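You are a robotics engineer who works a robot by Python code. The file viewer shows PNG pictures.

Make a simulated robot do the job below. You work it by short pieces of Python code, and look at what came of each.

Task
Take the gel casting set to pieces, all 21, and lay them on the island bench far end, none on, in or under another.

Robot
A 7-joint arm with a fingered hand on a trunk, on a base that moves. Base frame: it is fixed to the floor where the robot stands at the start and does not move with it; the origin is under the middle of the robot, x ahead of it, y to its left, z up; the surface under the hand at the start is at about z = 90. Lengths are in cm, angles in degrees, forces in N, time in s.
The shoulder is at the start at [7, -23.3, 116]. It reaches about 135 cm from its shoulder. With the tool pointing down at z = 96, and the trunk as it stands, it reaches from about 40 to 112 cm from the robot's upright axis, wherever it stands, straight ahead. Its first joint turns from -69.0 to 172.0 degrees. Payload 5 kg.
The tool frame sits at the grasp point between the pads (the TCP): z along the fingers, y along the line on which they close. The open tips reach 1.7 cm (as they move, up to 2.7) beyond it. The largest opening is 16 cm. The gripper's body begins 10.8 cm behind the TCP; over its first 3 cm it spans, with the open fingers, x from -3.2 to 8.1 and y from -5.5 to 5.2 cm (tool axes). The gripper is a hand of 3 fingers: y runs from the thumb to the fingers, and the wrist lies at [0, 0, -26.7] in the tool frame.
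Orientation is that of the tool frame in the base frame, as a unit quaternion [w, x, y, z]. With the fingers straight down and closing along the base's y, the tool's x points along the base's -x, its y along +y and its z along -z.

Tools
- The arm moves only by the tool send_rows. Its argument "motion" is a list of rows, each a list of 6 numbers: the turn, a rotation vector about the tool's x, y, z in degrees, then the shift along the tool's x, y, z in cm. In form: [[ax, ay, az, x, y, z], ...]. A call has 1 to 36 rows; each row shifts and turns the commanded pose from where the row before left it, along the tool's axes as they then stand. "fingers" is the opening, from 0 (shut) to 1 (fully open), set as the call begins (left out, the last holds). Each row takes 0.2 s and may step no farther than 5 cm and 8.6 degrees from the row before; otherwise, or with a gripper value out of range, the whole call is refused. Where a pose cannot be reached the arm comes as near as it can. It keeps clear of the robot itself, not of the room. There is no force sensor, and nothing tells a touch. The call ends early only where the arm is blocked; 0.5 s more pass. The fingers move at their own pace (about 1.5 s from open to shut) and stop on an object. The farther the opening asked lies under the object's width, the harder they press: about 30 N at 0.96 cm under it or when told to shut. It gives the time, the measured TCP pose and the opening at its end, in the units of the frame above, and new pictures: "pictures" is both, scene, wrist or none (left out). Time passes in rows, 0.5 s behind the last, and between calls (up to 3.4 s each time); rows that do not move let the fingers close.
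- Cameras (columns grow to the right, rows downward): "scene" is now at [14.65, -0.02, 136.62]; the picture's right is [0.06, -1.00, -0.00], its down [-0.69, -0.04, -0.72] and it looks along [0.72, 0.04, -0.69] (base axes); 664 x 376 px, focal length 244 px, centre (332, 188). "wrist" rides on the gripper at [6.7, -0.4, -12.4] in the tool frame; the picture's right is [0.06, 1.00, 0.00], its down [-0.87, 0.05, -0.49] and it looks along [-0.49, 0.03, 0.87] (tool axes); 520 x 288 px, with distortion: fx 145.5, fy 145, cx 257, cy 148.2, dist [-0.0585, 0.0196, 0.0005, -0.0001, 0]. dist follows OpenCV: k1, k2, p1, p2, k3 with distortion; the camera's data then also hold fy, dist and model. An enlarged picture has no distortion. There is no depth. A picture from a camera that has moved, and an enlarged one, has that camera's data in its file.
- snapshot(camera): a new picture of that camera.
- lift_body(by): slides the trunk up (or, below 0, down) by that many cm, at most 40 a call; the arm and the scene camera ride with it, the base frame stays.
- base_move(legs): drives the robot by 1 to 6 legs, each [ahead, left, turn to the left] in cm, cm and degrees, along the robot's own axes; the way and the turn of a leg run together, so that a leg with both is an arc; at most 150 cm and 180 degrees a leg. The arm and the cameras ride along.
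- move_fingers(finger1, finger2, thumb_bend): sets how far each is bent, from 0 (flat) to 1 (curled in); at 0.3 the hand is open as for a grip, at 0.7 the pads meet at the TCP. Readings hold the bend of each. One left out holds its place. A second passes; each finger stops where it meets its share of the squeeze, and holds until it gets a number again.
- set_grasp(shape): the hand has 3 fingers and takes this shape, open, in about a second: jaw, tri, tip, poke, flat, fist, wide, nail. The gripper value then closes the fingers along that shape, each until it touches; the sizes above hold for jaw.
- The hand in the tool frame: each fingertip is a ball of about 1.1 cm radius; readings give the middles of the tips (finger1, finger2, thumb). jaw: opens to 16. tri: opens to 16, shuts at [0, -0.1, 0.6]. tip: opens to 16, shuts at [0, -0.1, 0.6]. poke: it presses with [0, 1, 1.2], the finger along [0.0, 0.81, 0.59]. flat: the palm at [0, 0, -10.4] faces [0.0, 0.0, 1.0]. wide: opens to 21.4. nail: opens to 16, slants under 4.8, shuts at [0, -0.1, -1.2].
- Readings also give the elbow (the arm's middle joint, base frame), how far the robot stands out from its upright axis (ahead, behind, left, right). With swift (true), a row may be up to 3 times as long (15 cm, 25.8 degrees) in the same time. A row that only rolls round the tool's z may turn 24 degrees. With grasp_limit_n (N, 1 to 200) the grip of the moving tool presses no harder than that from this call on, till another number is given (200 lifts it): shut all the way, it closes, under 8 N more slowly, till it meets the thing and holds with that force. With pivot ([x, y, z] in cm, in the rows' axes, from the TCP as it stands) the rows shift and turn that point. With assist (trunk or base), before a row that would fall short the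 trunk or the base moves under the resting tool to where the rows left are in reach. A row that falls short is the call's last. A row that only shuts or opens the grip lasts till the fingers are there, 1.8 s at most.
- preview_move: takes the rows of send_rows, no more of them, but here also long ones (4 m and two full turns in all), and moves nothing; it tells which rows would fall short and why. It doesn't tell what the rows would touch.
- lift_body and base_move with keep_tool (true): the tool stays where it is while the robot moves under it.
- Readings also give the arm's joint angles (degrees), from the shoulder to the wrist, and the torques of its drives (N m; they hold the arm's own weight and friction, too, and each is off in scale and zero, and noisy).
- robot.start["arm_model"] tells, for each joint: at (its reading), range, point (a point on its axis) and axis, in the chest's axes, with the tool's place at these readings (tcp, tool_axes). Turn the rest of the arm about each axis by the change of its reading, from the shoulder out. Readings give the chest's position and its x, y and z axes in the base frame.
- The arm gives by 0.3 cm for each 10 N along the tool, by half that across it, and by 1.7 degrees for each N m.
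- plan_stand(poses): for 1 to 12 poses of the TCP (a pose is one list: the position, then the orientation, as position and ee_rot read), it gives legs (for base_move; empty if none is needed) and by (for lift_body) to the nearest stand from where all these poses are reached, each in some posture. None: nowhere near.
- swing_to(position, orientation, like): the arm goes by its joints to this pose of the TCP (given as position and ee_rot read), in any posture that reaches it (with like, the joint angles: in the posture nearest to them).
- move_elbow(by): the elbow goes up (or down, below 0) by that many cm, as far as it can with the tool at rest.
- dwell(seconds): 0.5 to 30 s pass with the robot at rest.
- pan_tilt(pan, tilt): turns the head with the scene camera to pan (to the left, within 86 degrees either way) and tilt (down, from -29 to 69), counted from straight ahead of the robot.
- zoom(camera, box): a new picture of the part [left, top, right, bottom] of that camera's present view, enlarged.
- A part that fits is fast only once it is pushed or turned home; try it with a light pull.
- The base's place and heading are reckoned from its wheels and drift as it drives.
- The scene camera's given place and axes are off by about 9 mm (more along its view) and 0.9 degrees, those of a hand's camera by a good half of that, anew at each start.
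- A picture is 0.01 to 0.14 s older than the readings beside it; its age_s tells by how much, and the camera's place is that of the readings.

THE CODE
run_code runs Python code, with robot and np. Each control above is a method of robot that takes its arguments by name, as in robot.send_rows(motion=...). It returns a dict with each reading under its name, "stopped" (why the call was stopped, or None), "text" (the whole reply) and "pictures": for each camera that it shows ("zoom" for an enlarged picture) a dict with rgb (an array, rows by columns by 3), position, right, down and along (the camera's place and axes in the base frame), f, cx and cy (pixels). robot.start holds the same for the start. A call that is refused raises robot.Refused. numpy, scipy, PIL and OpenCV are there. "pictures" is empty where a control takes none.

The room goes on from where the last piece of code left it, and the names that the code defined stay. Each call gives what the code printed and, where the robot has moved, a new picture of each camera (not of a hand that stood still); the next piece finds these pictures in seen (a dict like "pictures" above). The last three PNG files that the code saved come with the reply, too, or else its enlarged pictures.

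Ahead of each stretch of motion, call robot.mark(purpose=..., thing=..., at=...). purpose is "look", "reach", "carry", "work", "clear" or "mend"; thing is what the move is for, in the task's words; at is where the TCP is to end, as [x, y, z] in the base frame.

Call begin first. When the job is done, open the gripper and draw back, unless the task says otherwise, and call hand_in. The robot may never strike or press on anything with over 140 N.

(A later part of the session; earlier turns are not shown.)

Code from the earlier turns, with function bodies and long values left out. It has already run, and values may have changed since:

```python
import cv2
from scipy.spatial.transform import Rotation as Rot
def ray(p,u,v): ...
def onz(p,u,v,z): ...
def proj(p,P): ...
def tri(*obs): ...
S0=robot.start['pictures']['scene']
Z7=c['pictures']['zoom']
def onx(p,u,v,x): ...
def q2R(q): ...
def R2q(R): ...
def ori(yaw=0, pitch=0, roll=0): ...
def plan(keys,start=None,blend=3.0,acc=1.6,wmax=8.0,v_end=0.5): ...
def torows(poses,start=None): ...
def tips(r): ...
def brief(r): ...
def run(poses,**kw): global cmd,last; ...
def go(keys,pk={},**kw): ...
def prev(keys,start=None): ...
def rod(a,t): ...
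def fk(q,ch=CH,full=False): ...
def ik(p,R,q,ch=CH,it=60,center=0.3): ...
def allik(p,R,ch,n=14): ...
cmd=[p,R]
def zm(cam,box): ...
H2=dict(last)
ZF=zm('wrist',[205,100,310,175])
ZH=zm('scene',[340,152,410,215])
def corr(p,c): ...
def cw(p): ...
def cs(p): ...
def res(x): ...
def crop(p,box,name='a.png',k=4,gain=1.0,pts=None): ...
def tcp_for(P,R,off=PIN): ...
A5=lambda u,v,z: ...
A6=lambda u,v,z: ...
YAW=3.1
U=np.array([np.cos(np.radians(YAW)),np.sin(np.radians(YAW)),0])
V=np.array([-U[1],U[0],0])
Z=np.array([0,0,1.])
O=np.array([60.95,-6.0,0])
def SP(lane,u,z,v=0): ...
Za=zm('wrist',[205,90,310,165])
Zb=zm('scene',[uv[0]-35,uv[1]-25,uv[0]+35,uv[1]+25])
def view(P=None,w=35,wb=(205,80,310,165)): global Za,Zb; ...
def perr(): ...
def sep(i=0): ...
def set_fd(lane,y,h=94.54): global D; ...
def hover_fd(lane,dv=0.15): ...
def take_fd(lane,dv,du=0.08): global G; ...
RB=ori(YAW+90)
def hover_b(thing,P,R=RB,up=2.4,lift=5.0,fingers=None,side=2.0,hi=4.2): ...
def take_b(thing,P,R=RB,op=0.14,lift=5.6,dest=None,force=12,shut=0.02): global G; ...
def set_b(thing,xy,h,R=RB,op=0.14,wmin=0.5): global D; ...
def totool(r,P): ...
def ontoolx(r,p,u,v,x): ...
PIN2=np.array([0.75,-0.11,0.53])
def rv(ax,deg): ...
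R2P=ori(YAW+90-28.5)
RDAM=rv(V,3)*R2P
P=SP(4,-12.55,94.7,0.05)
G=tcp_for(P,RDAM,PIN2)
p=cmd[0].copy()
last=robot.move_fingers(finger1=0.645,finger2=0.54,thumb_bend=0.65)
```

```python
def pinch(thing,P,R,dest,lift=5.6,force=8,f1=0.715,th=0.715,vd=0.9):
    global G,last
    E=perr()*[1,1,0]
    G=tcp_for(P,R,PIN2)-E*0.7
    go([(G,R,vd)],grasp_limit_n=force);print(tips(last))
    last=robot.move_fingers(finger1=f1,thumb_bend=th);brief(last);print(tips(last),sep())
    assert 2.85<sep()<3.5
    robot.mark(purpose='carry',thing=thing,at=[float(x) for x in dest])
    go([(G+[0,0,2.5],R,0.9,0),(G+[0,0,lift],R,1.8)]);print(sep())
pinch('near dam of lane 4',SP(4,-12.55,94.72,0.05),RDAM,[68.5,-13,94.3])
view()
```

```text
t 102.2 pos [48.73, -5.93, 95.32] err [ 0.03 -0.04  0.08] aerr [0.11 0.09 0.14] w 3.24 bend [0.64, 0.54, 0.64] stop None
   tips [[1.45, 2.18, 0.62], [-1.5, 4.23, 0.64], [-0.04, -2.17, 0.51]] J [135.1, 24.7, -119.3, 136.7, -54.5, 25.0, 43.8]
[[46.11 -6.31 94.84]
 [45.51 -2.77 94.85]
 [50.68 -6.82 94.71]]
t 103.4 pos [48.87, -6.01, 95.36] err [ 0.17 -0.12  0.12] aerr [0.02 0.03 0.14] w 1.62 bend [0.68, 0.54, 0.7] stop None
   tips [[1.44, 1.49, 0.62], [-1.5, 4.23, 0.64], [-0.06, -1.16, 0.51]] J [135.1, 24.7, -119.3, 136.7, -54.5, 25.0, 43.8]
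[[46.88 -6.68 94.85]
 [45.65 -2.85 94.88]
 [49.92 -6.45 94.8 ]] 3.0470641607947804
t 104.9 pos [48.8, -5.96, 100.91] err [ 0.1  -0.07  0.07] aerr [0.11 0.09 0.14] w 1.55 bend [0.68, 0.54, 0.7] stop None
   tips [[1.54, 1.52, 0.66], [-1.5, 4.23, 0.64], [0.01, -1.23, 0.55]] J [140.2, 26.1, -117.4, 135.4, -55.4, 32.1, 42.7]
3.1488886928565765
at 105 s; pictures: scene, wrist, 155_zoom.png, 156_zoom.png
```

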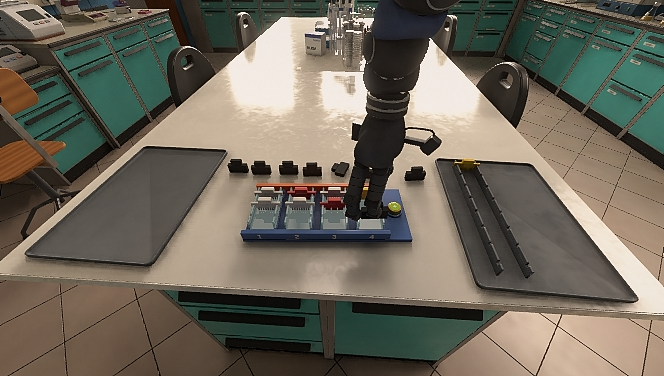

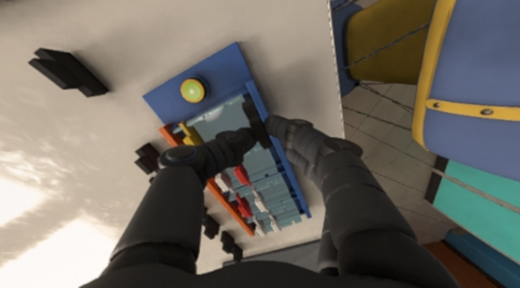

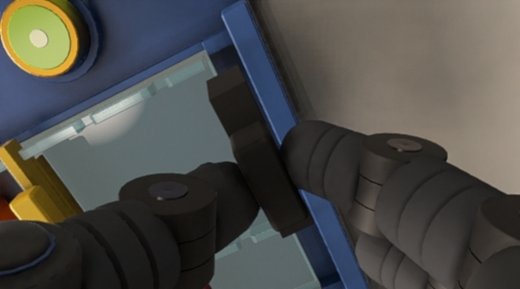

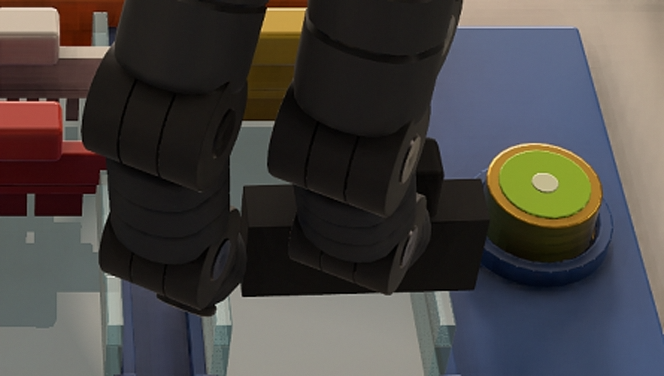

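```python
D=cmd[0]+[68.6,-12.85,0]-np.r_[SP(4,-12.55,0,0.05)[:2],0];D[2]=94.27
p=cmd[0].copy();d=(p-D)*[1,1,0];d/=np.linalg.norm(d)
robot.mark(purpose='carry',thing='near dam of lane 4',at=D.tolist())
go([(np.r_[(D+d*0.5)[:2],p[2]],RDAM,4.0,2.5),(D+[0,0,1.6],RDAM,2.2,1),(D,RDAM,0.9)]);print(sep())
assert sep()>2.9
robot.mark(purpose='clear',thing='near dam of lane 4',at=(D+[0,0,4]).tolist())
last=robot.move_fingers(finger1=0.645,thumb_bend=0.675);brief(last)
RCB=rv(U,10)*R2P
def hover2(thing,P,R=RCB,pre=None,up=2.6,hi=4.4):
    G=tcp_for(P,R,PIN2)
    robot.mark(purpose='reach',thing=thing,at=G.tolist())
    p=cmd[0].copy();d=(p-G)*[1,1,0];d/=np.linalg.norm(d)
    if pre is None: pre=[(p+[0,0,5.2],cmd[1],1.8,2)]
    go(pre+[(G+d*2+[0,0,hi],R,4,2),(G+[0,0,up],R,2)]);print(tips(last))
P=SP(3,-6.37,94.9,0.0)
hover2('red middle comb of tray 3',P)
view(P+[0,0,1]);print(proj(cw(Za),SP(3,-6.37,95.45)),proj(cw(Za),SP(3,-2.8,95.45)))
```

```text
t 107.4 pos [68.8, -12.0, 94.33] err [-0.08  0.11  0.06] aerr [0.15 0.25 0.23] w 1.57 bend [0.68, 0.54, 0.7] stop None
   tips [[1.54, 1.52, 0.66], [-1.5, 4.23, 0.64], [0.03, -1.24, 0.46]] J [130.0, 26.2, -127.8, 113.2, -60.7, 28.5, 16.7]
3.152411775133445
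t 108.6 pos [68.88, -12.21, 94.25] err [-0.   -0.1  -0.02] aerr [0.15 0.25 0.14] w 2.77 bend [0.64, 0.54, 0.67] stop None
   tips [[1.52, 2.18, 0.7], [-1.5, 4.23, 0.64], [0.08, -1.81, 0.49]] J [129.9, 26.3, -127.8, 113.2, -60.7, 28.4, 16.7]
t 111.3 pos [54.45, 2.24, 98.09] err [ 0.07 -0.03 -0.06] aerr [-0.06  0.28  0.25] w 2.81 bend [0.64, 0.54, 0.67] stop None
   tips [[1.48, 2.17, 0.65], [-1.5, 4.23, 0.64], [0.08, -1.81, 0.49]] J [130.3, 25.1, -113.1, 129.2, -52.9, 23.2, 42.1]
[[51.85  1.94 97.42]
 [51.25  5.46 98.05]
 [56.05  1.5  97.44]]
[[257.91 144.09]] [[163.89 185.72]]
at 111 s; pictures: scene, wrist, 161_zoom.png, 162_zoom.png
```

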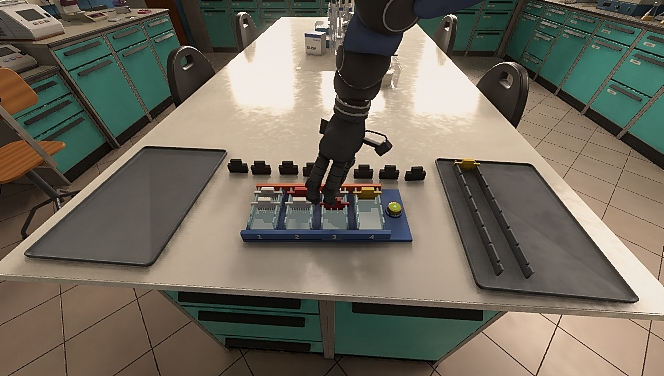

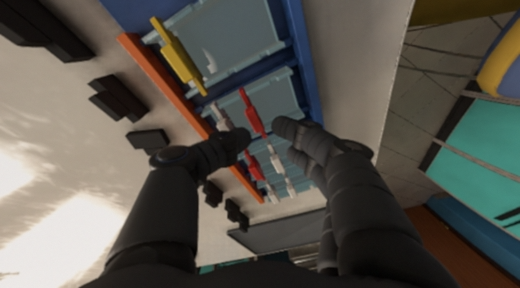

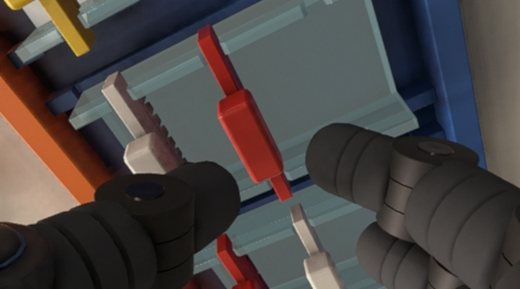

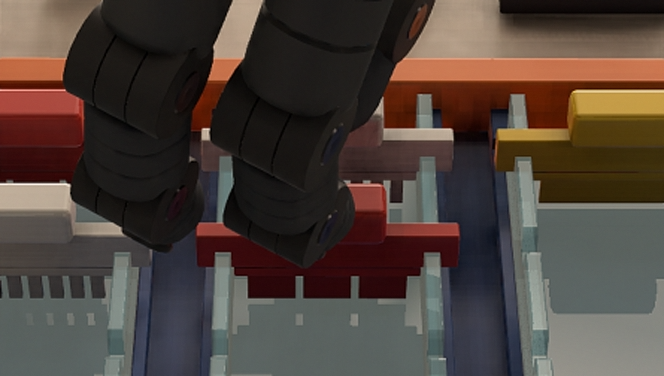

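```python
def uv_(P,lane): d=np.array(P)-SP(lane,0,0);return np.array([d@U,d@V,d[2]])
for n,a,b in (('R',(204,33),(458,229)),('L',(285,197),(198,230)),('farR',(110,81),(452,134))):
    X,e=tri((cw(Za),*a),(cs(Zb),*b));print(n,uv_(X,3),e,uv_(onz(cw(Za),*a,94.25),3),uv_(onz(cs(Zb),*b,94.25),3))
print(uv_(onz(cw(Za),249,139,95.45),3),uv_(onz(cw(Za),136,146,95.45),3),[uv_(t,3) for t in tips(last)])
crop(Za,(80,0,400,289),'a.png',3,1.5,proj(cw(Za),tips(last)))
```

```text
R [-6.2  -3.42 94.13] [0.13, 0.13] [-6.28 -3.57 94.25] [-6.23 -3.3  94.25]
L [-6.1   3.45 93.98] [0.05, 0.05] [-6.17  3.21 94.25] [-6.3   3.47 94.25]
farR [-2.77 -3.41 94.19] [0.15, 0.15] [-2.87 -3.56 94.25] [-2.71 -3.29 94.25]
[-6.19 -0.3  95.45] [-2.8  -1.72 95.45] [array([-8.66,  0.42, 97.42]), array([-9.06,  3.96, 98.05]), array([-4.49, -0.25, 97.44])]
at 111 s; pictures: a.png
```

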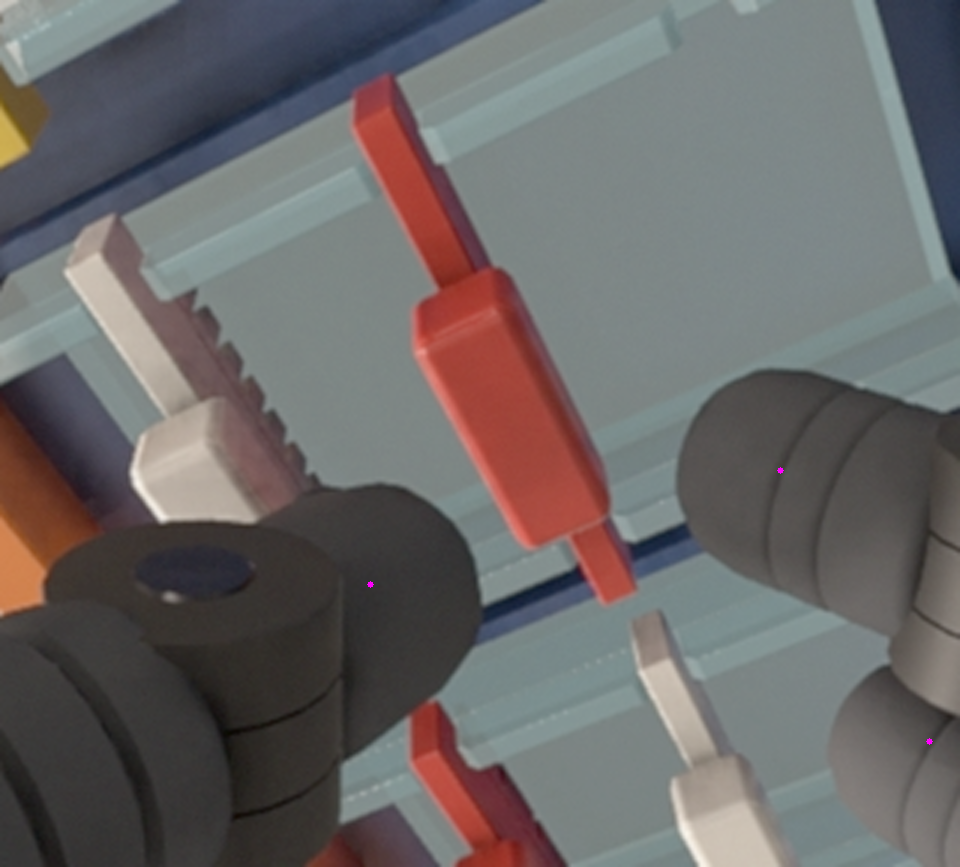

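```python
G=cmd[0]+[0,0,95.0-97.43]-0.03*U
go([(G+[0,0,1.2],RCB,0.9,0),(G,RCB,0.45)],grasp_limit_n=5)
print([uv_(t,3) for t in tips(last)])
view(SP(3,-5,95))
```

```text
t 112.7 pos [54.3, 2.27, 95.74] err [-0.05  0.01  0.02] aerr [-0.06  0.28  0.25] w 2.81 bend [0.64, 0.54, 0.67] stop None
   tips [[1.48, 2.17, 0.65], [-1.5, 4.23, 0.64], [0.08, -1.81, 0.49]] J [128.2, 24.8, -113.8, 129.7, -52.6, 20.4, 42.0]
[array([-8.81,  0.46, 95.07]), array([-9.21,  4.  , 95.7 ]), array([-4.64, -0.21, 95.09])]
at 113 s; pictures: scene, wrist, 165_zoom.png, 166_zoom.png
```

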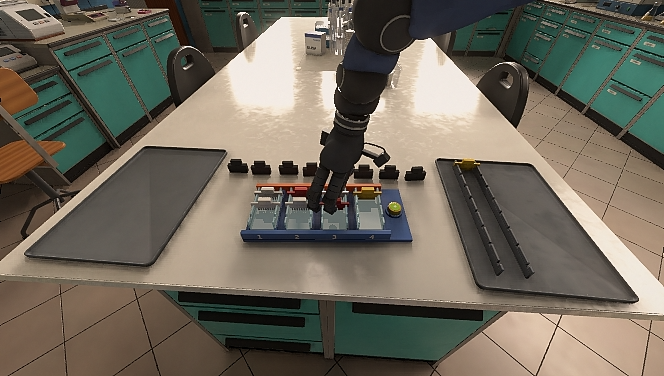

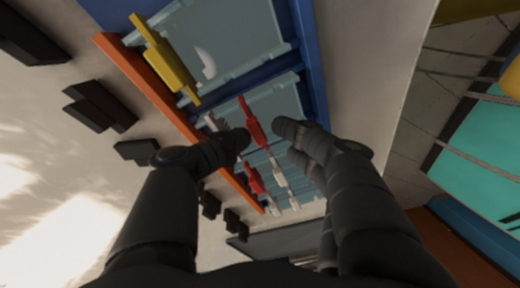

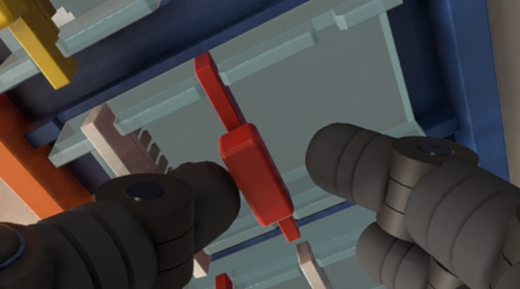

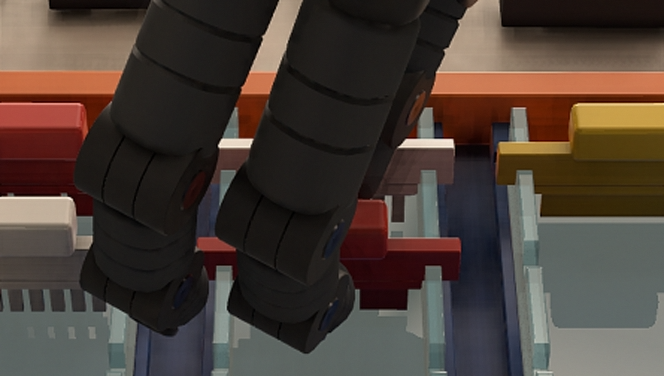

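```python
last=robot.move_fingers(finger1=0.735,thumb_bend=0.685);brief(last);print([uv_(t,3) for t in tips(last)],sep())
if 2.9<sep()<3.5:
    robot.mark(purpose='carry',thing='red middle comb of tray 3',at=[88,1.5,93])
    go([(G+[0,0,1.2],RCB,0.6,0),(G+[0,0,4.6],RCB,1.5)]);print(sep())
view(SP(3,-5,96))
```

```text
t 113.9 pos [54.3, 2.26, 95.72] err [-0.05 -0.    0.  ] aerr [-0.06  0.28  0.25] w 1.85 bend [0.69, 0.54, 0.68] stop None
   tips [[1.5, 1.34, 0.47], [-1.5, 4.23, 0.64], [-0.04, -1.53, 0.54]] J [128.2, 24.8, -113.8, 129.7, -52.6, 20.4, 42.0]
[array([-8.09,  0.01, 95.15]), array([-9.21,  3.99, 95.68]), array([-4.83,  0.02, 95.06])] 3.257821357901627
t 115.4 pos [54.38, 2.16, 100.22] err [ 0.03 -0.1  -0.1 ] aerr [-0.06  0.28  0.25] w 1.71 bend [0.7, 0.54, 0.69] stop None
   tips [[1.48, 1.2, 0.38], [-1.5, 4.23, 0.64], [0.08, -1.59, 0.62]] J [132.1, 25.6, -112.4, 128.8, -53.2, 25.7, 42.1]
3.1307666792656397
at 115 s; pictures: scene, wrist, 170_zoom.png, 171_zoom.png
```

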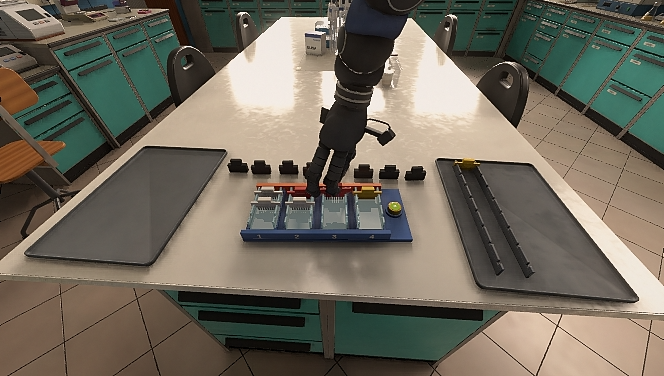

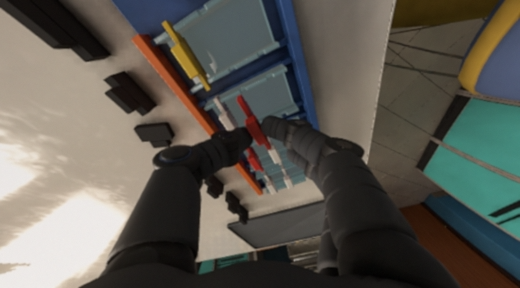

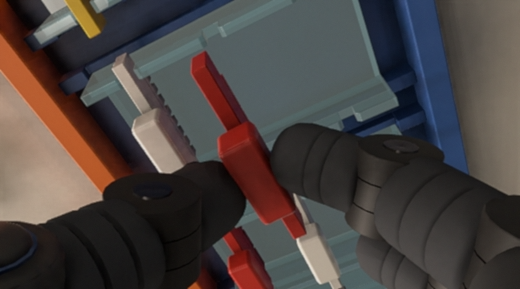

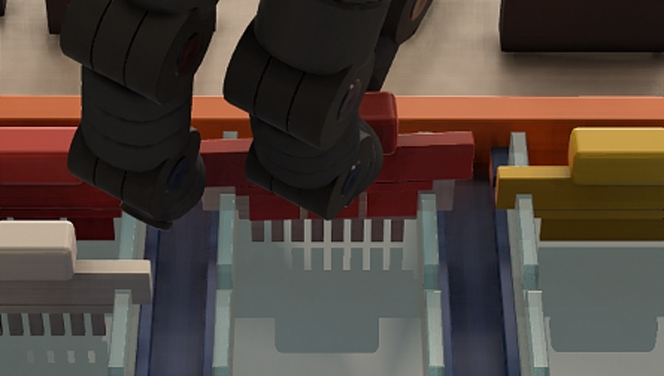

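```python
RL=rv([0,1,0],-34)*rv(Z,-YAW)*RCB
def lay_path(thing,xy,L=3.37,tilt=31):
    global D
    t=np.array(last['fingertips']);off=(t[0]+t[2])/2
    h=90+L*np.cos(np.radians(tilt))+0.08
    D=tcp_for([xy[0],xy[1],h],RL,off);p=cmd[0].copy();d=(p-D)*[1,1,0];d/=np.linalg.norm(d)
    robot.mark(purpose='carry',thing=thing,at=D.tolist())
    return [(np.r_[(D+d*5)[:2],p[2]],RL,4.0,4),(D+[0,0,2.0],RL,2.5,1.5),(D,RL,0.8)]
ks=lay_path('red middle comb of tray 3',(88,0))
x=prev(ks)
if not x['would fall short'] or 'every row' in x['text']:
    go(ks);print(tips(last),sep());view(D-[0,0,1],w=28)
```

```text
14 rows
every row is in reach
fingertips at the last pose, as now bent (base frame): [[86.6, 0.0, 92.2], [85.3, 4.0, 92.0], [89.3, 0.0, 93.8]]
Traceback (most recent call last):
  File "code50", line 11, in <module>
    if not x['would fall short'] or 'every row' in x['text']:
           ~^^^^^^^^^^^^^^^^^^^^
KeyError: 'would fall short'
at 115 s; pictures: scene, wrist
```

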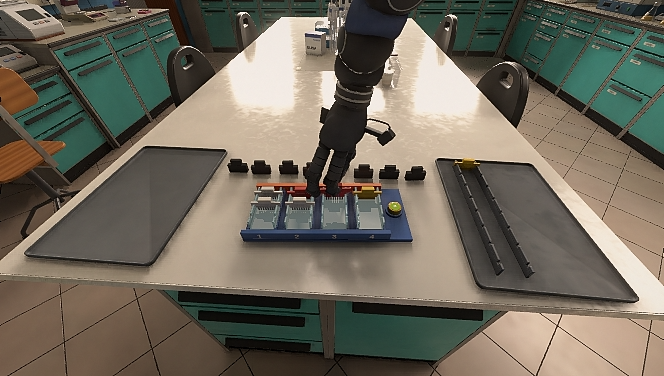

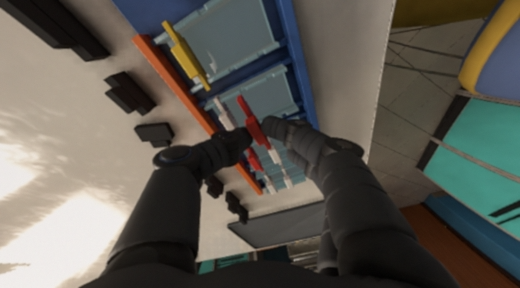

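```python
go(ks);print(tips(last),sep());view(D-[0,0,1],w=28)
```

```text
t 118.6 pos [87.74, 0.68, 93.54] err [-0.08  0.   -0.06] aerr [0.03 0.15 0.17] w 1.71 bend [0.7, 0.54, 0.69] stop None
   tips [[1.48, 1.2, 0.38], [-1.5, 4.23, 0.64], [0.08, -1.59, 0.62]] J [122.0, 21.4, -124.6, 108.0, -46.4, -10.8, 19.8]
[[86.56  0.03 92.14]
 [85.27  4.07 91.83]
 [89.29 -0.02 93.67]] 3.1307666792656397
at 119 s; pictures: scene, wrist, 176_zoom.png, 177_zoom.png
```

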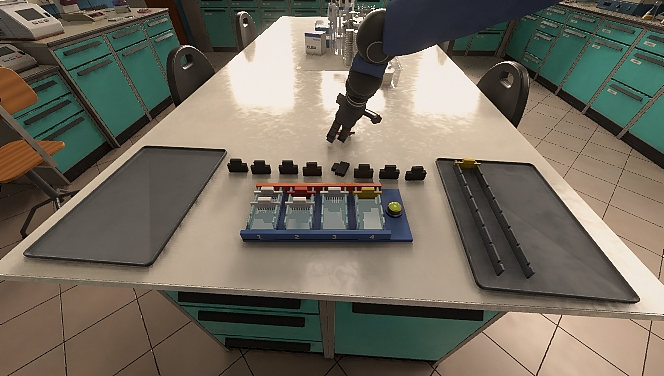

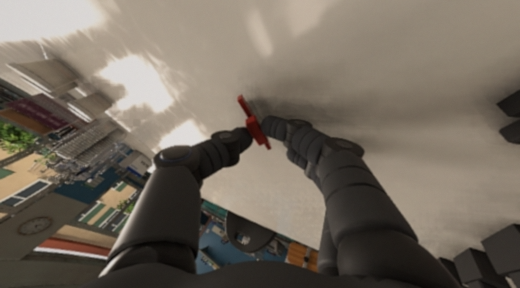

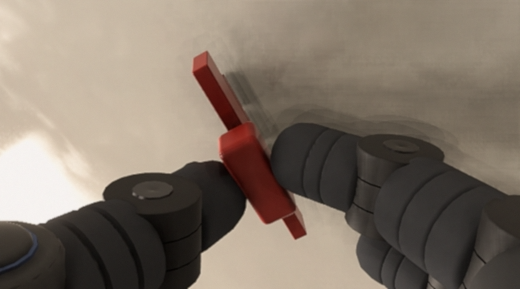

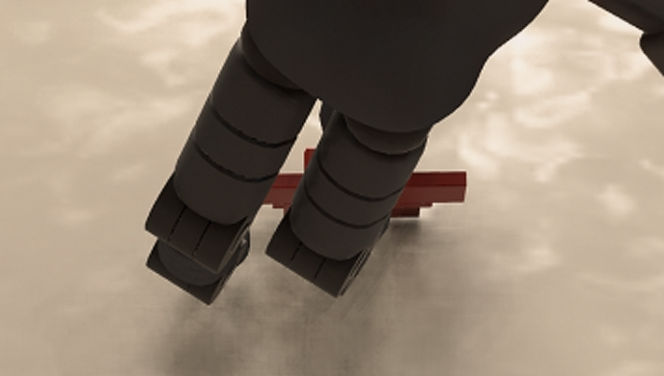

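```python
def letgo(thing,th=0.655,f1=0.675):
    global last
    robot.mark(purpose='clear',thing=thing,at=(cmd[0]+[-4,0,3]).tolist())
    last=robot.move_fingers(finger1=f1,thumb_bend=th);brief(last)
    p=cmd[0].copy()
    go([(p+[-2.8,0,0],RL,0.7)],pk=dict(v_end=0.7))
letgo('red middle comb of tray 3')
view(D-[0,0,2],w=28)
```

```text
t 119.6 pos [87.65, 0.57, 93.53] err [-0.17 -0.11 -0.07] aerr [0.03 0.15 0.17] w 2.62 bend [0.67, 0.54, 0.65] stop None
   tips [[1.46, 1.58, 0.56], [-1.5, 4.23, 0.64], [0.04, -2.14, 0.52]] J [122.0, 21.4, -124.6, 108.0, -46.4, -10.8, 19.7]
t 121.2 pos [84.98, 0.81, 93.58] err [-0.04  0.13 -0.02] aerr [0.03 0.15 0.17] w 2.62 bend [0.67, 0.54, 0.65] stop None
   tips [[1.46, 1.58, 0.56], [-1.5, 4.23, 0.64], [0.04, -2.14, 0.52]] J [122.9, 21.8, -124.5, 111.7, -47.1, -12.4, 22.3]
at 121 s; pictures: scene, wrist, 181_zoom.png, 182_zoom.png
```

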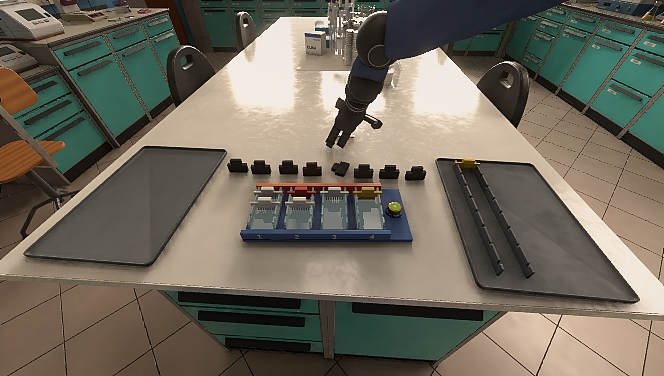

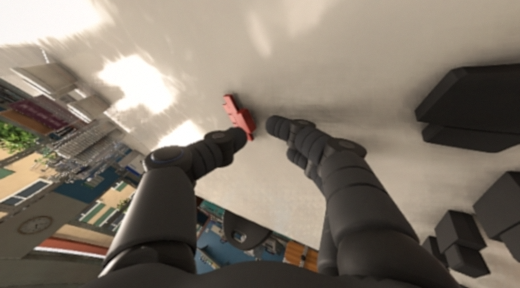

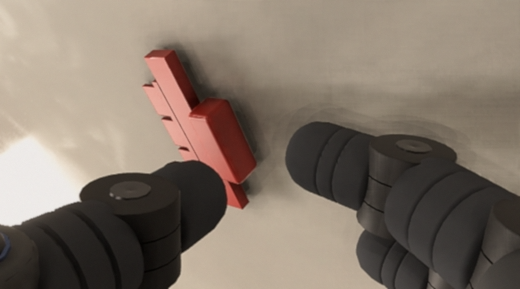

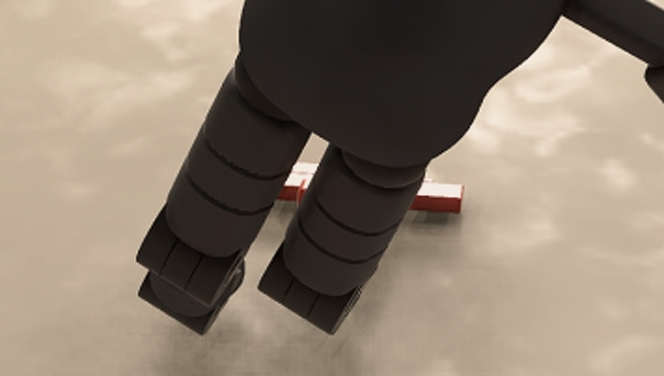

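```python
def hover_c(thing,lane,u,first=None,du=1.6,up=2.4,z=95.0,dv=-0.15):
    global G
    th=np.array(last['fingertips'][2])
    G=tcp_for(SP(lane,u+du,z,dv),RCB,th)
    robot.mark(purpose='reach',thing=thing,at=G.tolist())
    p=cmd[0].copy();d=(p-G)*[1,1,0];d/=np.linalg.norm(d)
    pre=(first or [])+[(np.r_[p[0]-(4 if first is None else 6.5),p[1],99.5],RL,2.5,2.5)]
    go(pre+[(G+d*2+[0,0,4.3],RCB,4,2),(G+[0,0,up],RCB,2)])
    print([uv_(t,lane) for t in tips(last)])
    view(SP(lane,u,96));print('pred tab',proj(cw(Za),SP(lane,u,95.45)),'bar ends',proj(cw(Za),[SP(lane,u,94.25,-3.4),SP(lane,u,94.25,3.4)]),proj(cs(Zb),[SP(lane,u,94.25,-3.4),SP(lane,u,94.25,3.4)]))
hover_c('white middle comb of tray 2',2,-6.25)
```

```text
t 124.2 pos [53.47, 10.35, 98.23] err [-0.07 -0.07  0.13] aerr [-0.26  0.18 -0.01] w 2.61 bend [0.67, 0.54, 0.65] stop None
   tips [[1.46, 1.58, 0.56], [-1.5, 4.23, 0.64], [0.04, -2.14, 0.52]] J [128.4, 17.0, -109.2, 125.4, -52.5, 22.9, 48.0]
[array([-8.67,  0.3 , 97.6 ]), array([-9.59,  4.13, 98.17]), array([-4.73, -0.22, 97.53])]
pred tab [[241.92 146.06]] bar ends [[192.1   39.78]
 [278.27 200.19]] [[471.38 234.33]
 [210.07 233.31]]
at 124 s; pictures: scene, wrist, 185_zoom.png, 186_zoom.png
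```

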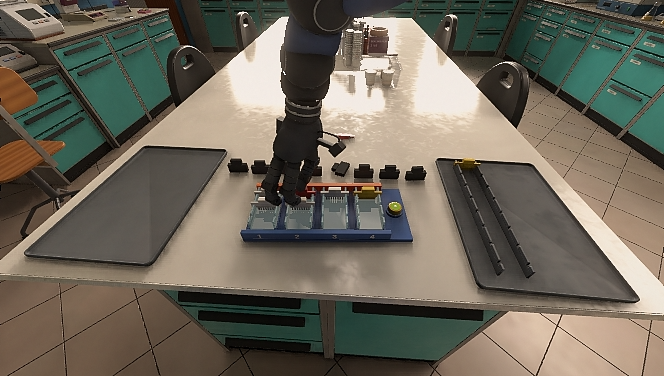

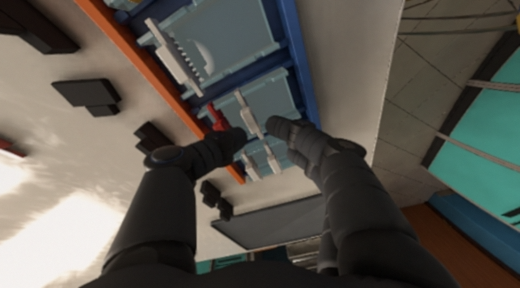

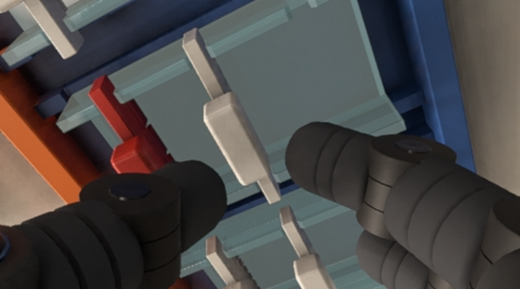

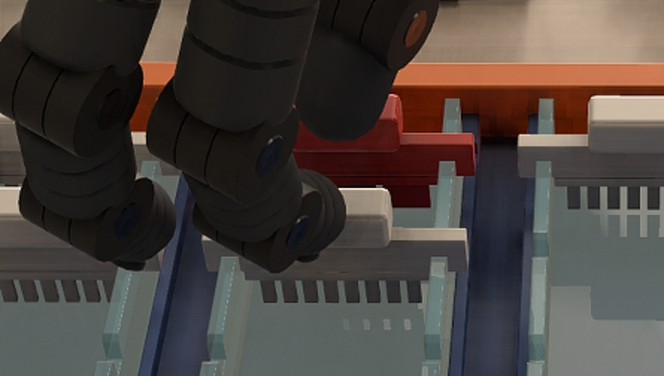

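```python
def take_c(thing,lane,u,dest,du=1.57,z=95.0,dv=-0.15,th=0.685,f1=0.73):
    global G,last
    E=perr()*[1,1,0]
    G=tcp_for(SP(lane,u+du,z,dv),RCB,np.array(last['fingertips'][2]))-E*0.7
    go([(G+[0,0,1.3],RCB,0.9,0),(G,RCB,0.5)],grasp_limit_n=5);print([uv_(t,lane) for t in tips(last)])
    last=robot.move_fingers(finger1=f1,thumb_bend=th);brief(last);print([uv_(t,lane) for t in tips(last)],sep())
    assert 2.9<sep()<3.6
    robot.mark(purpose='carry',thing=thing,at=[dest[0],dest[1],93.5])
    go([(G+[0,0,1.2],RCB,0.6,0),(G+[0,0,4.6],RCB,1.5)]);print(sep())
    view(SP(lane,u,96.5))
last=robot.move_fingers(finger1=0.65,thumb_bend=0.678);brief(last)
take_c('white middle comb of tray 2',2,-6.12,(88,9))
```

```text
t 125.1 pos [53.57, 10.41, 98.2] err [ 0.03 -0.01  0.1 ] aerr [-0.22  0.34  0.  ] w 2.64 bend [0.65, 0.54, 0.67] stop None
   tips [[1.46, 1.91, 0.57], [-1.5, 4.23, 0.64], [0.04, -1.8, 0.48]] J [128.4, 16.9, -109.2, 125.2, -52.5, 22.9, 48.0]
t 126.4 pos [53.88, 10.18, 95.72] err [-0.04 -0.12  0.09] aerr [-0.22  0.34  0.  ] w 2.64 bend [0.65, 0.54, 0.67] stop None
   tips [[1.46, 1.91, 0.57], [-1.5, 4.23, 0.64], [0.04, -1.8, 0.48]] J [126.4, 16.6, -110.2, 125.4, -52.3, 20.4, 47.4]
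[array([-8.56,  0.27, 95.11]), array([-9.19,  3.94, 95.68]), array([-4.63, -0.26, 95.09])]
t 127.7 pos [53.89, 10.2, 95.73] err [-0.03 -0.1   0.1 ] aerr [-0.22  0.34  0.  ] w 1.68 bend [0.7, 0.54, 0.68] stop None
   tips [[1.48, 1.14, 0.39], [-1.5, 4.23, 0.64], [0.03, -1.68, 0.54]] J [126.4, 16.6, -110.2, 125.4, -52.3, 20.4, 47.4]
[array([-7.88, -0.12, 95.23]), array([-9.18,  3.95, 95.69]), array([-4.72, -0.17, 95.05])] 3.174492085357908
t 129.2 pos [53.72, 10.19, 100.4] err [-0.2  -0.11  0.17] aerr [-0.16  0.24 -0.01] w 1.57 bend [0.71, 0.54, 0.69] stop None
   tips [[1.48, 1.14, 0.39], [-1.5, 4.23, 0.64], [0.0, -1.51, 0.59]] J [129.8, 17.6, -108.5, 124.5, -53.0, 25.2, 47.4]
3.041857984850706
at 129 s; pictures: scene, wrist, 192_zoom.png, 193_zoom.png
```

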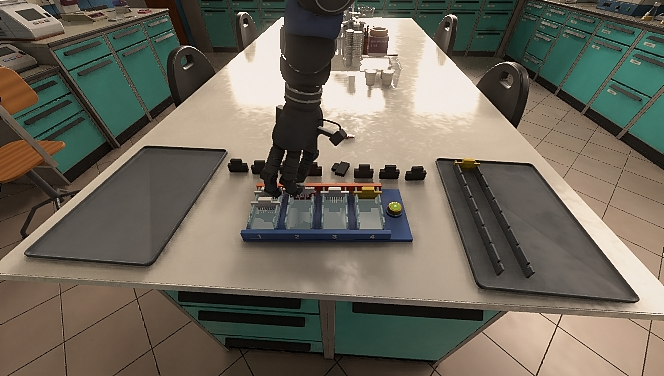

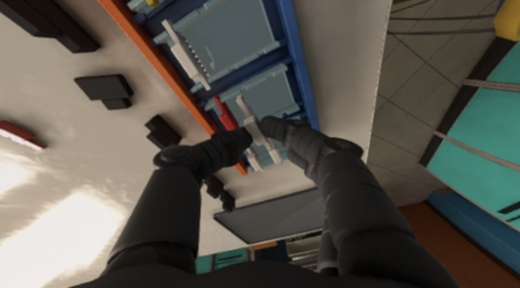

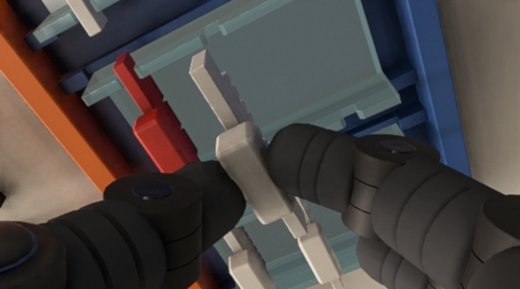

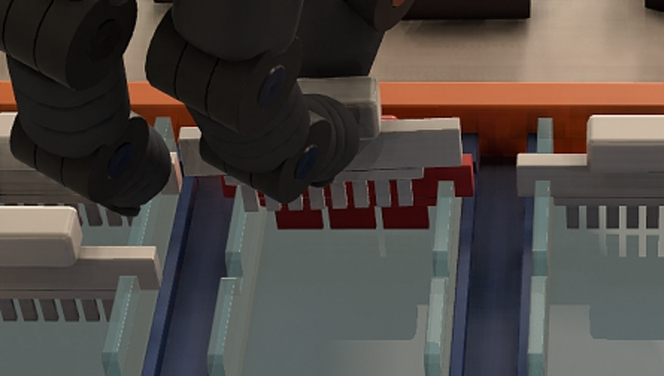

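```python
def lay(thing,xy,L=3.37):
    global last
    assert sep()>2.85
    go(lay_path(thing,xy,L));print(tips(last),sep())
    if sep()<2.85: raise RuntimeError('lost')
    robot.mark(purpose='clear',thing=thing,at=(cmd[0]+[-4,0,3]).tolist())
    last=robot.move_fingers(finger1=0.655,thumb_bend=0.676);brief(last)
    return [(cmd[0]+[-3.3,0,0],RL,0.8,0.8)]
f=lay('white middle comb of tray 2',(88,9),3.42)
hover_c('white middle comb of tray 1',1,-6.15,first=f)
```

```text
t 132.5 pos [87.75, 9.71, 93.67] err [-0.07  0.07  0.05] aerr [-0.01 -0.    0.14] w 1.04 bend [0.73, 0.54, 0.68] stop None
   tips [[1.54, 0.44, 0.23], [-1.5, 4.23, 0.64], [0.07, -1.63, 0.47]] J [121.9, 12.1, -123.7, 103.6, -46.9, -9.5, 25.9]
[[87.06  8.62 92.69]
 [85.28 13.1  91.95]
 [89.25  8.97 93.95]] 2.550176464482409
Traceback (most recent call last):
  File "code55", line 9, in <module>
    f=lay('white middle comb of tray 2',(88,9),3.42)
  File "code55", line 5, in lay
    if sep()<2.85: raise RuntimeError('lost')
                   ^^^^^^^^^^^^^^^^^^^^^^^^^^
RuntimeError: lost
at 133 s; pictures: scene, wrist
```

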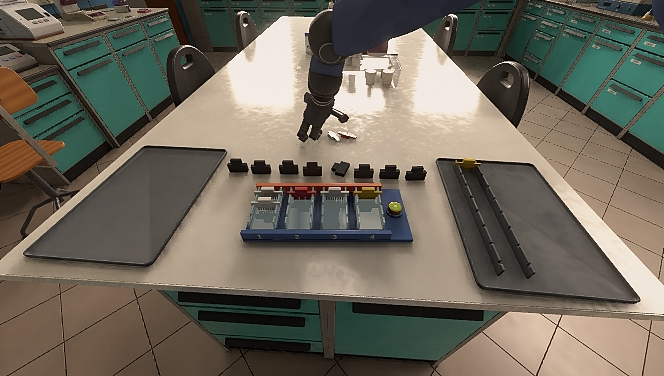

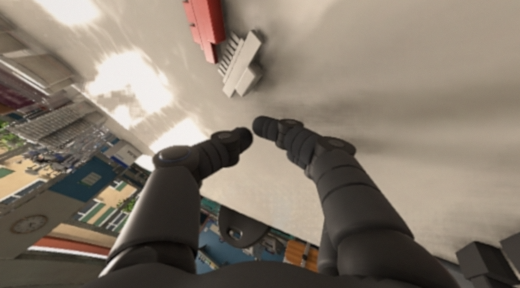

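```python
Za=zm('wrist',[170,0,300,110]);Zb=zm('scene',[312,120,367,150])
```

```text
at 133 s; pictures: 197_zoom.png, 198_zoom.png
```

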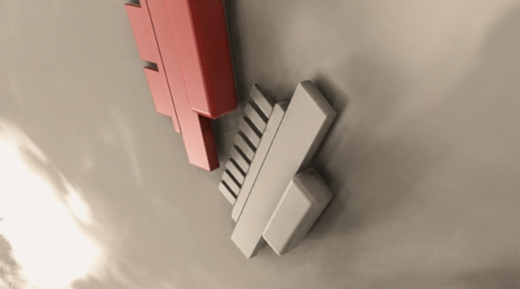

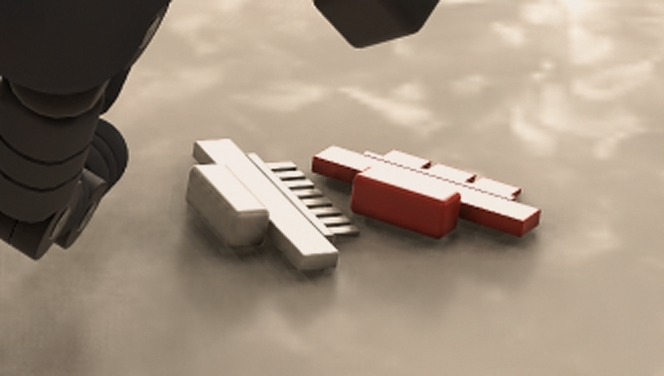

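```python
zb=cs(Zb);za=cw(Za)
print('red barL',onz(zb,313,157,90.6),onz(zb,330,145,90.5),'barR',onz(zb,524,219,90.6),onz(zb,541,208,90.5),'teeth',onz(zb,394,151,90.15),onz(zb,522,189,90.15),'tab',onz(zb,357,173,91),onz(zb,446,200,91))
print('white bar',onz(zb,194,142,90.6),onz(zb,230,139,90.5),onz(zb,303,255,90.6),onz(zb,337,252,90.5),'teeth',onz(zb,292,163,90.15),onz(zb,360,231,90.15),'tab',onz(zb,190,165,91),onz(zb,232,217,91))
print('wrist: red end',onz(za,200,171,90.6),onz(za,219,167,90.4),'white teeth',onz(za,219,186,90.15),onz(za,255,84,90.15))
```

```text
red barL [91.38  2.52 90.6 ] [92.25  2.06 90.5 ] barR [88.39 -3.6  90.6 ] [89.17 -4.09 90.5 ] teeth [92.62  0.17 90.15] [90.73 -3.59 90.15] tab [89.91  1.2  91.  ] [88.62 -1.36 91.  ]
white bar [92.02  6.05 90.6 ] [92.42  5.02 90.5 ] [86.16  2.58 90.6 ] [86.53  1.64 90.5 ] teeth [91.77  3.15 90.15] [88.2   1.04 90.15] tab [90.06  6.02 91.  ] [87.36  4.64 91.  ]
wrist: red end [91.33  2.24 90.6 ] [90.52  2.42 90.4 ] white teeth [91.3   3.01 90.15] [87.68  0.97 90.15]
at 133 s; pictures: none, as the robot has not moved
```

```python
hd=28.5;nn=np.array([np.cos(np.radians(hd)),np.sin(np.radians(hd)),0]);ll=np.array([-nn[1],nn[0],0])
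Pt=np.array([88.75,4.85,91.66])+0.15*ll
RM=ori(hd+180-90-17.5);G=tcp_for(Pt,RM,np.array([0.75,-0.08,0.55]))
robot.mark(purpose='mend',thing='white comb that slipped',at=G.tolist())
go([(cmd[0]+[0,-1,1.6],cmd[1],1.2,1),(G+[0,0,2.2],RM,2)],fingers=0.25)
print(tips(last));view(Pt,w=28)
print(proj(cw(Za),[[88.75,4.85,91.0]]))
```

```text
t 134.8 pos [88.35, 5.61, 94.55] err [-0.11 -0.09  0.14] aerr [0.31 0.19 0.12] w 3.9 bend [0.6, 0.6, 0.6] stop None
   tips [[1.52, 3.09, 0.59], [-1.5, 3.07, 0.6], [-0.02, -3.18, 0.51]] J [120.8, 3.3, -128.2, 77.0, -61.1, 37.6, -28.1]
[[85.61  3.53 93.96]
 [85.05  6.49 93.97]
 [91.46  6.25 94.03]]
[[252.09 140.5 ]]
at 135 s; pictures: scene, wrist, 200_zoom.png, 201_zoom.png
```

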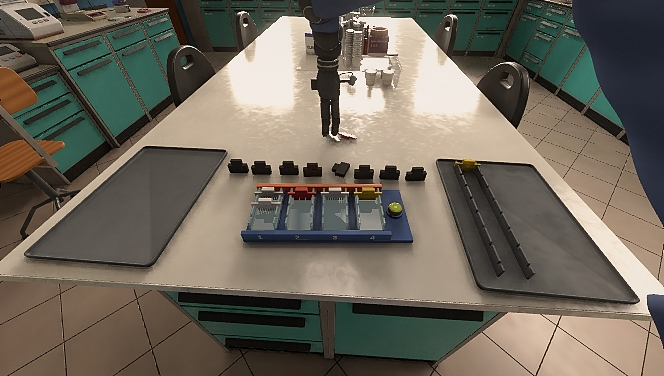

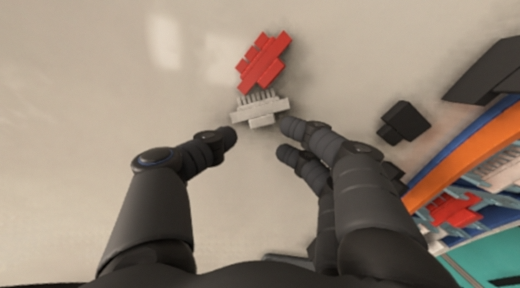

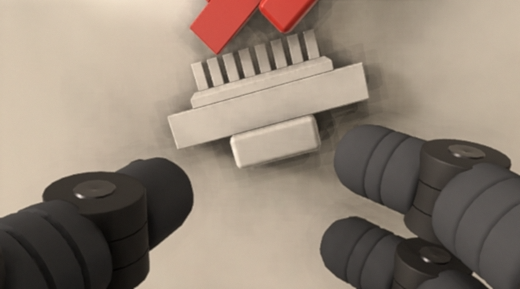

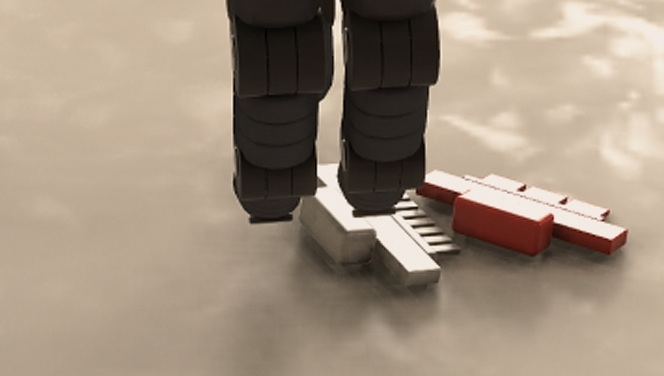

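```python
za=cw(Za);zb=cs(Zb)
print(tri((za,368,97),(zb,408,272)),tri((za,362,62),(zb,440,268)),tri((za,313,30),(zb,459,249)))
for n,u,v,z in (('tab',276,143,91),('barA',368,97,90.65),('barT',178,149,90.65),('tabA',319,149,91),('tabT',237,167,91),('red',218,53,90.6),('teeth',207,60,90.15)): print(n,onz(za,u,v,z))
print(S0['position'],Zb['position'],Zb['along'],last['chest position'],last['chest axes'])
```

```text
(array([85.42,  2.47, 91.05]), [0.06, 0.06]) (array([85.97,  1.52, 90.88]), [0.08, 0.08]) (array([87.74,  1.02, 90.45]), [0.05, 0.05])
tab [87.92  4.73 91.  ]
barA [85.31  2.49 90.65]
barT [91.21  5.95 90.65]
tabA [86.41  4.56 91.  ]
tabT [89.03  5.94 91.  ]
red [90.53  2.4  90.6 ]
teeth [90.85  2.8  90.15]
[ 14.65  -0.02 136.62] [ 14.87   0.35 136.73] [ 0.72  0.04 -0.69] [0.57, -0.23, 116.08] [[1.0, -0.0001, -0.0053], [0.0001, 1.0, 0.0013], [0.0053, -0.0013, 1.0]]
at 135 s; pictures: none, as the robot has not moved
```

```python
Pt=np.array([87.93,4.7,91.72])+0.15*ll
G=tcp_for(Pt,RM,np.array([0.75,-0.05,0.55]))-perr()*0.7
robot.mark(purpose='mend',thing='white comb that slipped',at=(G+[1,5.2,0]).tolist())
go([(G+[0,0,1.0],RM,1.0,0.5),(G,RM,0.5)],grasp_limit_n=4);print(tips(last))
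last=robot.move_fingers(finger1=0.665,thumb_bend=0.665);brief(last);print(tips(last),sep())
go([(G+[1.0,5.2,0],RM,1.0)]);print(tips(last),sep())
view(cmd[0]-[0,0,1],w=28)
```

```text
t 135.8 pos [87.72, 5.65, 92.36] err [-0.02  0.03  0.19] aerr [0.16 0.02 0.03] w 3.93 bend [0.6, 0.6, 0.6] stop None
   tips [[1.52, 3.09, 0.59], [-1.5, 3.07, 0.6], [-0.02, -3.18, 0.51]] J [119.6, 3.9, -127.8, 78.7, -60.4, 35.3, -26.8]
[[84.98  3.57 91.76]
 [84.42  6.54 91.76]
 [90.84  6.28 91.85]]
t 137.0 pos [87.74, 5.67, 92.41] err [-0.    0.05  0.24] aerr [ 0.03 -0.32  0.03] w 4.25 bend [0.63, 0.6, 0.61] stop None
   tips [[1.5, 2.26, 0.68], [-1.5, 3.07, 0.6], [0.01, -3.1, 0.58]] J [119.7, 3.9, -127.8, 78.8, -60.4, 35.1, -26.6]
[[85.81  3.77 91.72]
 [84.44  6.56 91.79]
 [90.79  6.25 91.85]] 5.564144139038815
t 138.8 pos [88.71, 10.73, 92.14] err [-0.03 -0.09 -0.03] aerr [0.07 0.09 0.03] w 3.6 bend [0.66, 0.6, 0.62] stop None
   tips [[1.45, 1.85, 0.6], [-1.5, 3.07, 0.6], [-0.08, -3.07, 0.6]] J [118.1, -1.2, -127.3, 72.6, -61.5, 37.5, -27.0]
[[87.17  8.95 91.54]
 [85.41 11.62 91.55]
 [91.71 11.4  91.54]] 5.152407204404558
at 139 s; pictures: scene, wrist, 206_zoom.png, 207_zoom.png
```

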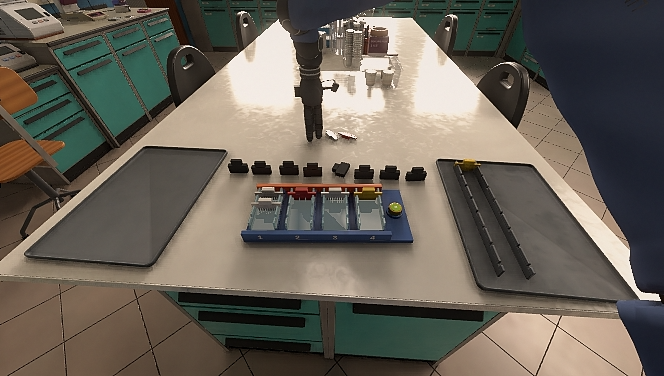

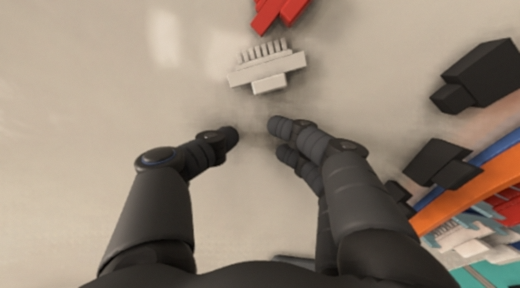

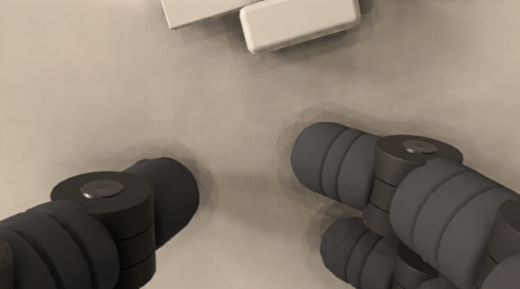

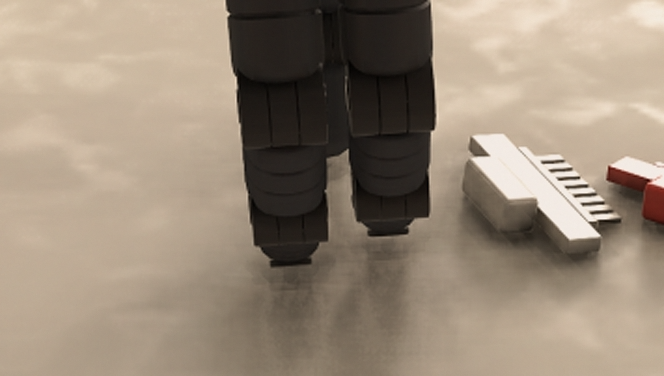

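```python
Za=zm('wrist',[205,0,335,105]);za=cw(Za)
g=cv2.cvtColor(Za['rgb'],cv2.COLOR_RGB2HSV)
for u,v in [(0,0)]:pass
zb=cs(Zb)
print('red end',onz(zb,607,166,90.85),'white teeth',onz(zb,561,155,90.4),onz(zb,621,220,90.4))
```

```text
red end [91.09  2.46 90.85] white teeth [92.42  3.98 90.4 ] [88.7   1.92 90.4 ]
at 139 s; pictures: 209_zoom.png
```

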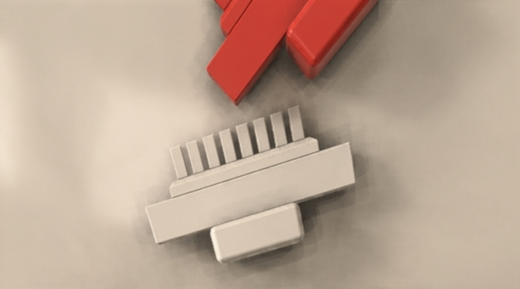

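```python
RCB=rv(V,-1.5)*rv(U,10)*R2P
RL=rv([0,1,0],-31)*rv(Z,-YAW)*RCB
THP=np.array([0.03,-1.33,0.53])
G=tcp_for(SP(1,-6.15+1.58,94.85,-0.1),RCB,THP)
robot.mark(purpose='reach',thing='white middle comb of tray 1',at=G.tolist())
p=cmd[0].copy();d=(p-G)*[1,1,0];d/=np.linalg.norm(d)
go([(p+[-1,0.3,6.8],cmd[1],2.2,2.5),(G+d*2+[0,0,4.4],RCB,4,2),(G+[0,0,2.6],RCB,2)])
last=robot.move_fingers(finger1=0.64,finger2=0.54,thumb_bend=0.695);brief(last)
def look_c(lane,u):
    print([uv_(t,lane) for t in tips(last)])
    view(SP(lane,u,96));print('pred tab',proj(cw(Za),SP(lane,u,95.45)),'bar ends',proj(cw(Za),[SP(lane,u,94.25,-3.4),SP(lane,u,94.25,3.4)]),proj(cs(Zb),[SP(lane,u,94.25,-3.4),SP(lane,u,94.25,3.4)]))
look_c(1,-6.15)
```

```text
t 142.0 pos [53.96, 18.08, 98.25] err [ 0.07 -0.03  0.19] aerr [-0.01 -0.17  0.18] w 3.6 bend [0.66, 0.6, 0.62] stop None
   tips [[1.45, 1.85, 0.6], [-1.5, 3.07, 0.6], [-0.08, -3.07, 0.6]] J [120.3, 10.6, -99.2, 119.5, -62.3, 19.2, 49.0]
t 143.3 pos [53.99, 18.06, 98.26] err [ 0.1  -0.05  0.2 ] aerr [ 0.03 -0.01  0.25] w 3.14 bend [0.64, 0.56, 0.67] stop None
   tips [[1.5, 2.18, 0.65], [-1.56, 3.92, 0.68], [-0.01, -2.14, 0.58]] J [120.3, 10.7, -99.2, 119.5, -62.3, 19.3, 48.9]
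[array([-8.26,  0.23, 97.5 ]), array([-8.36,  3.7 , 98.08]), array([-3.74, -0.49, 97.56])]
pred tab [[262.35 147.67]] bar ends [[215.57  40.84]
 [295.78 201.02]] [[474.44 231.89]
 [213.88 230.77]]
at 143 s; pictures: scene, wrist, 212_zoom.png, 213_zoom.png
```

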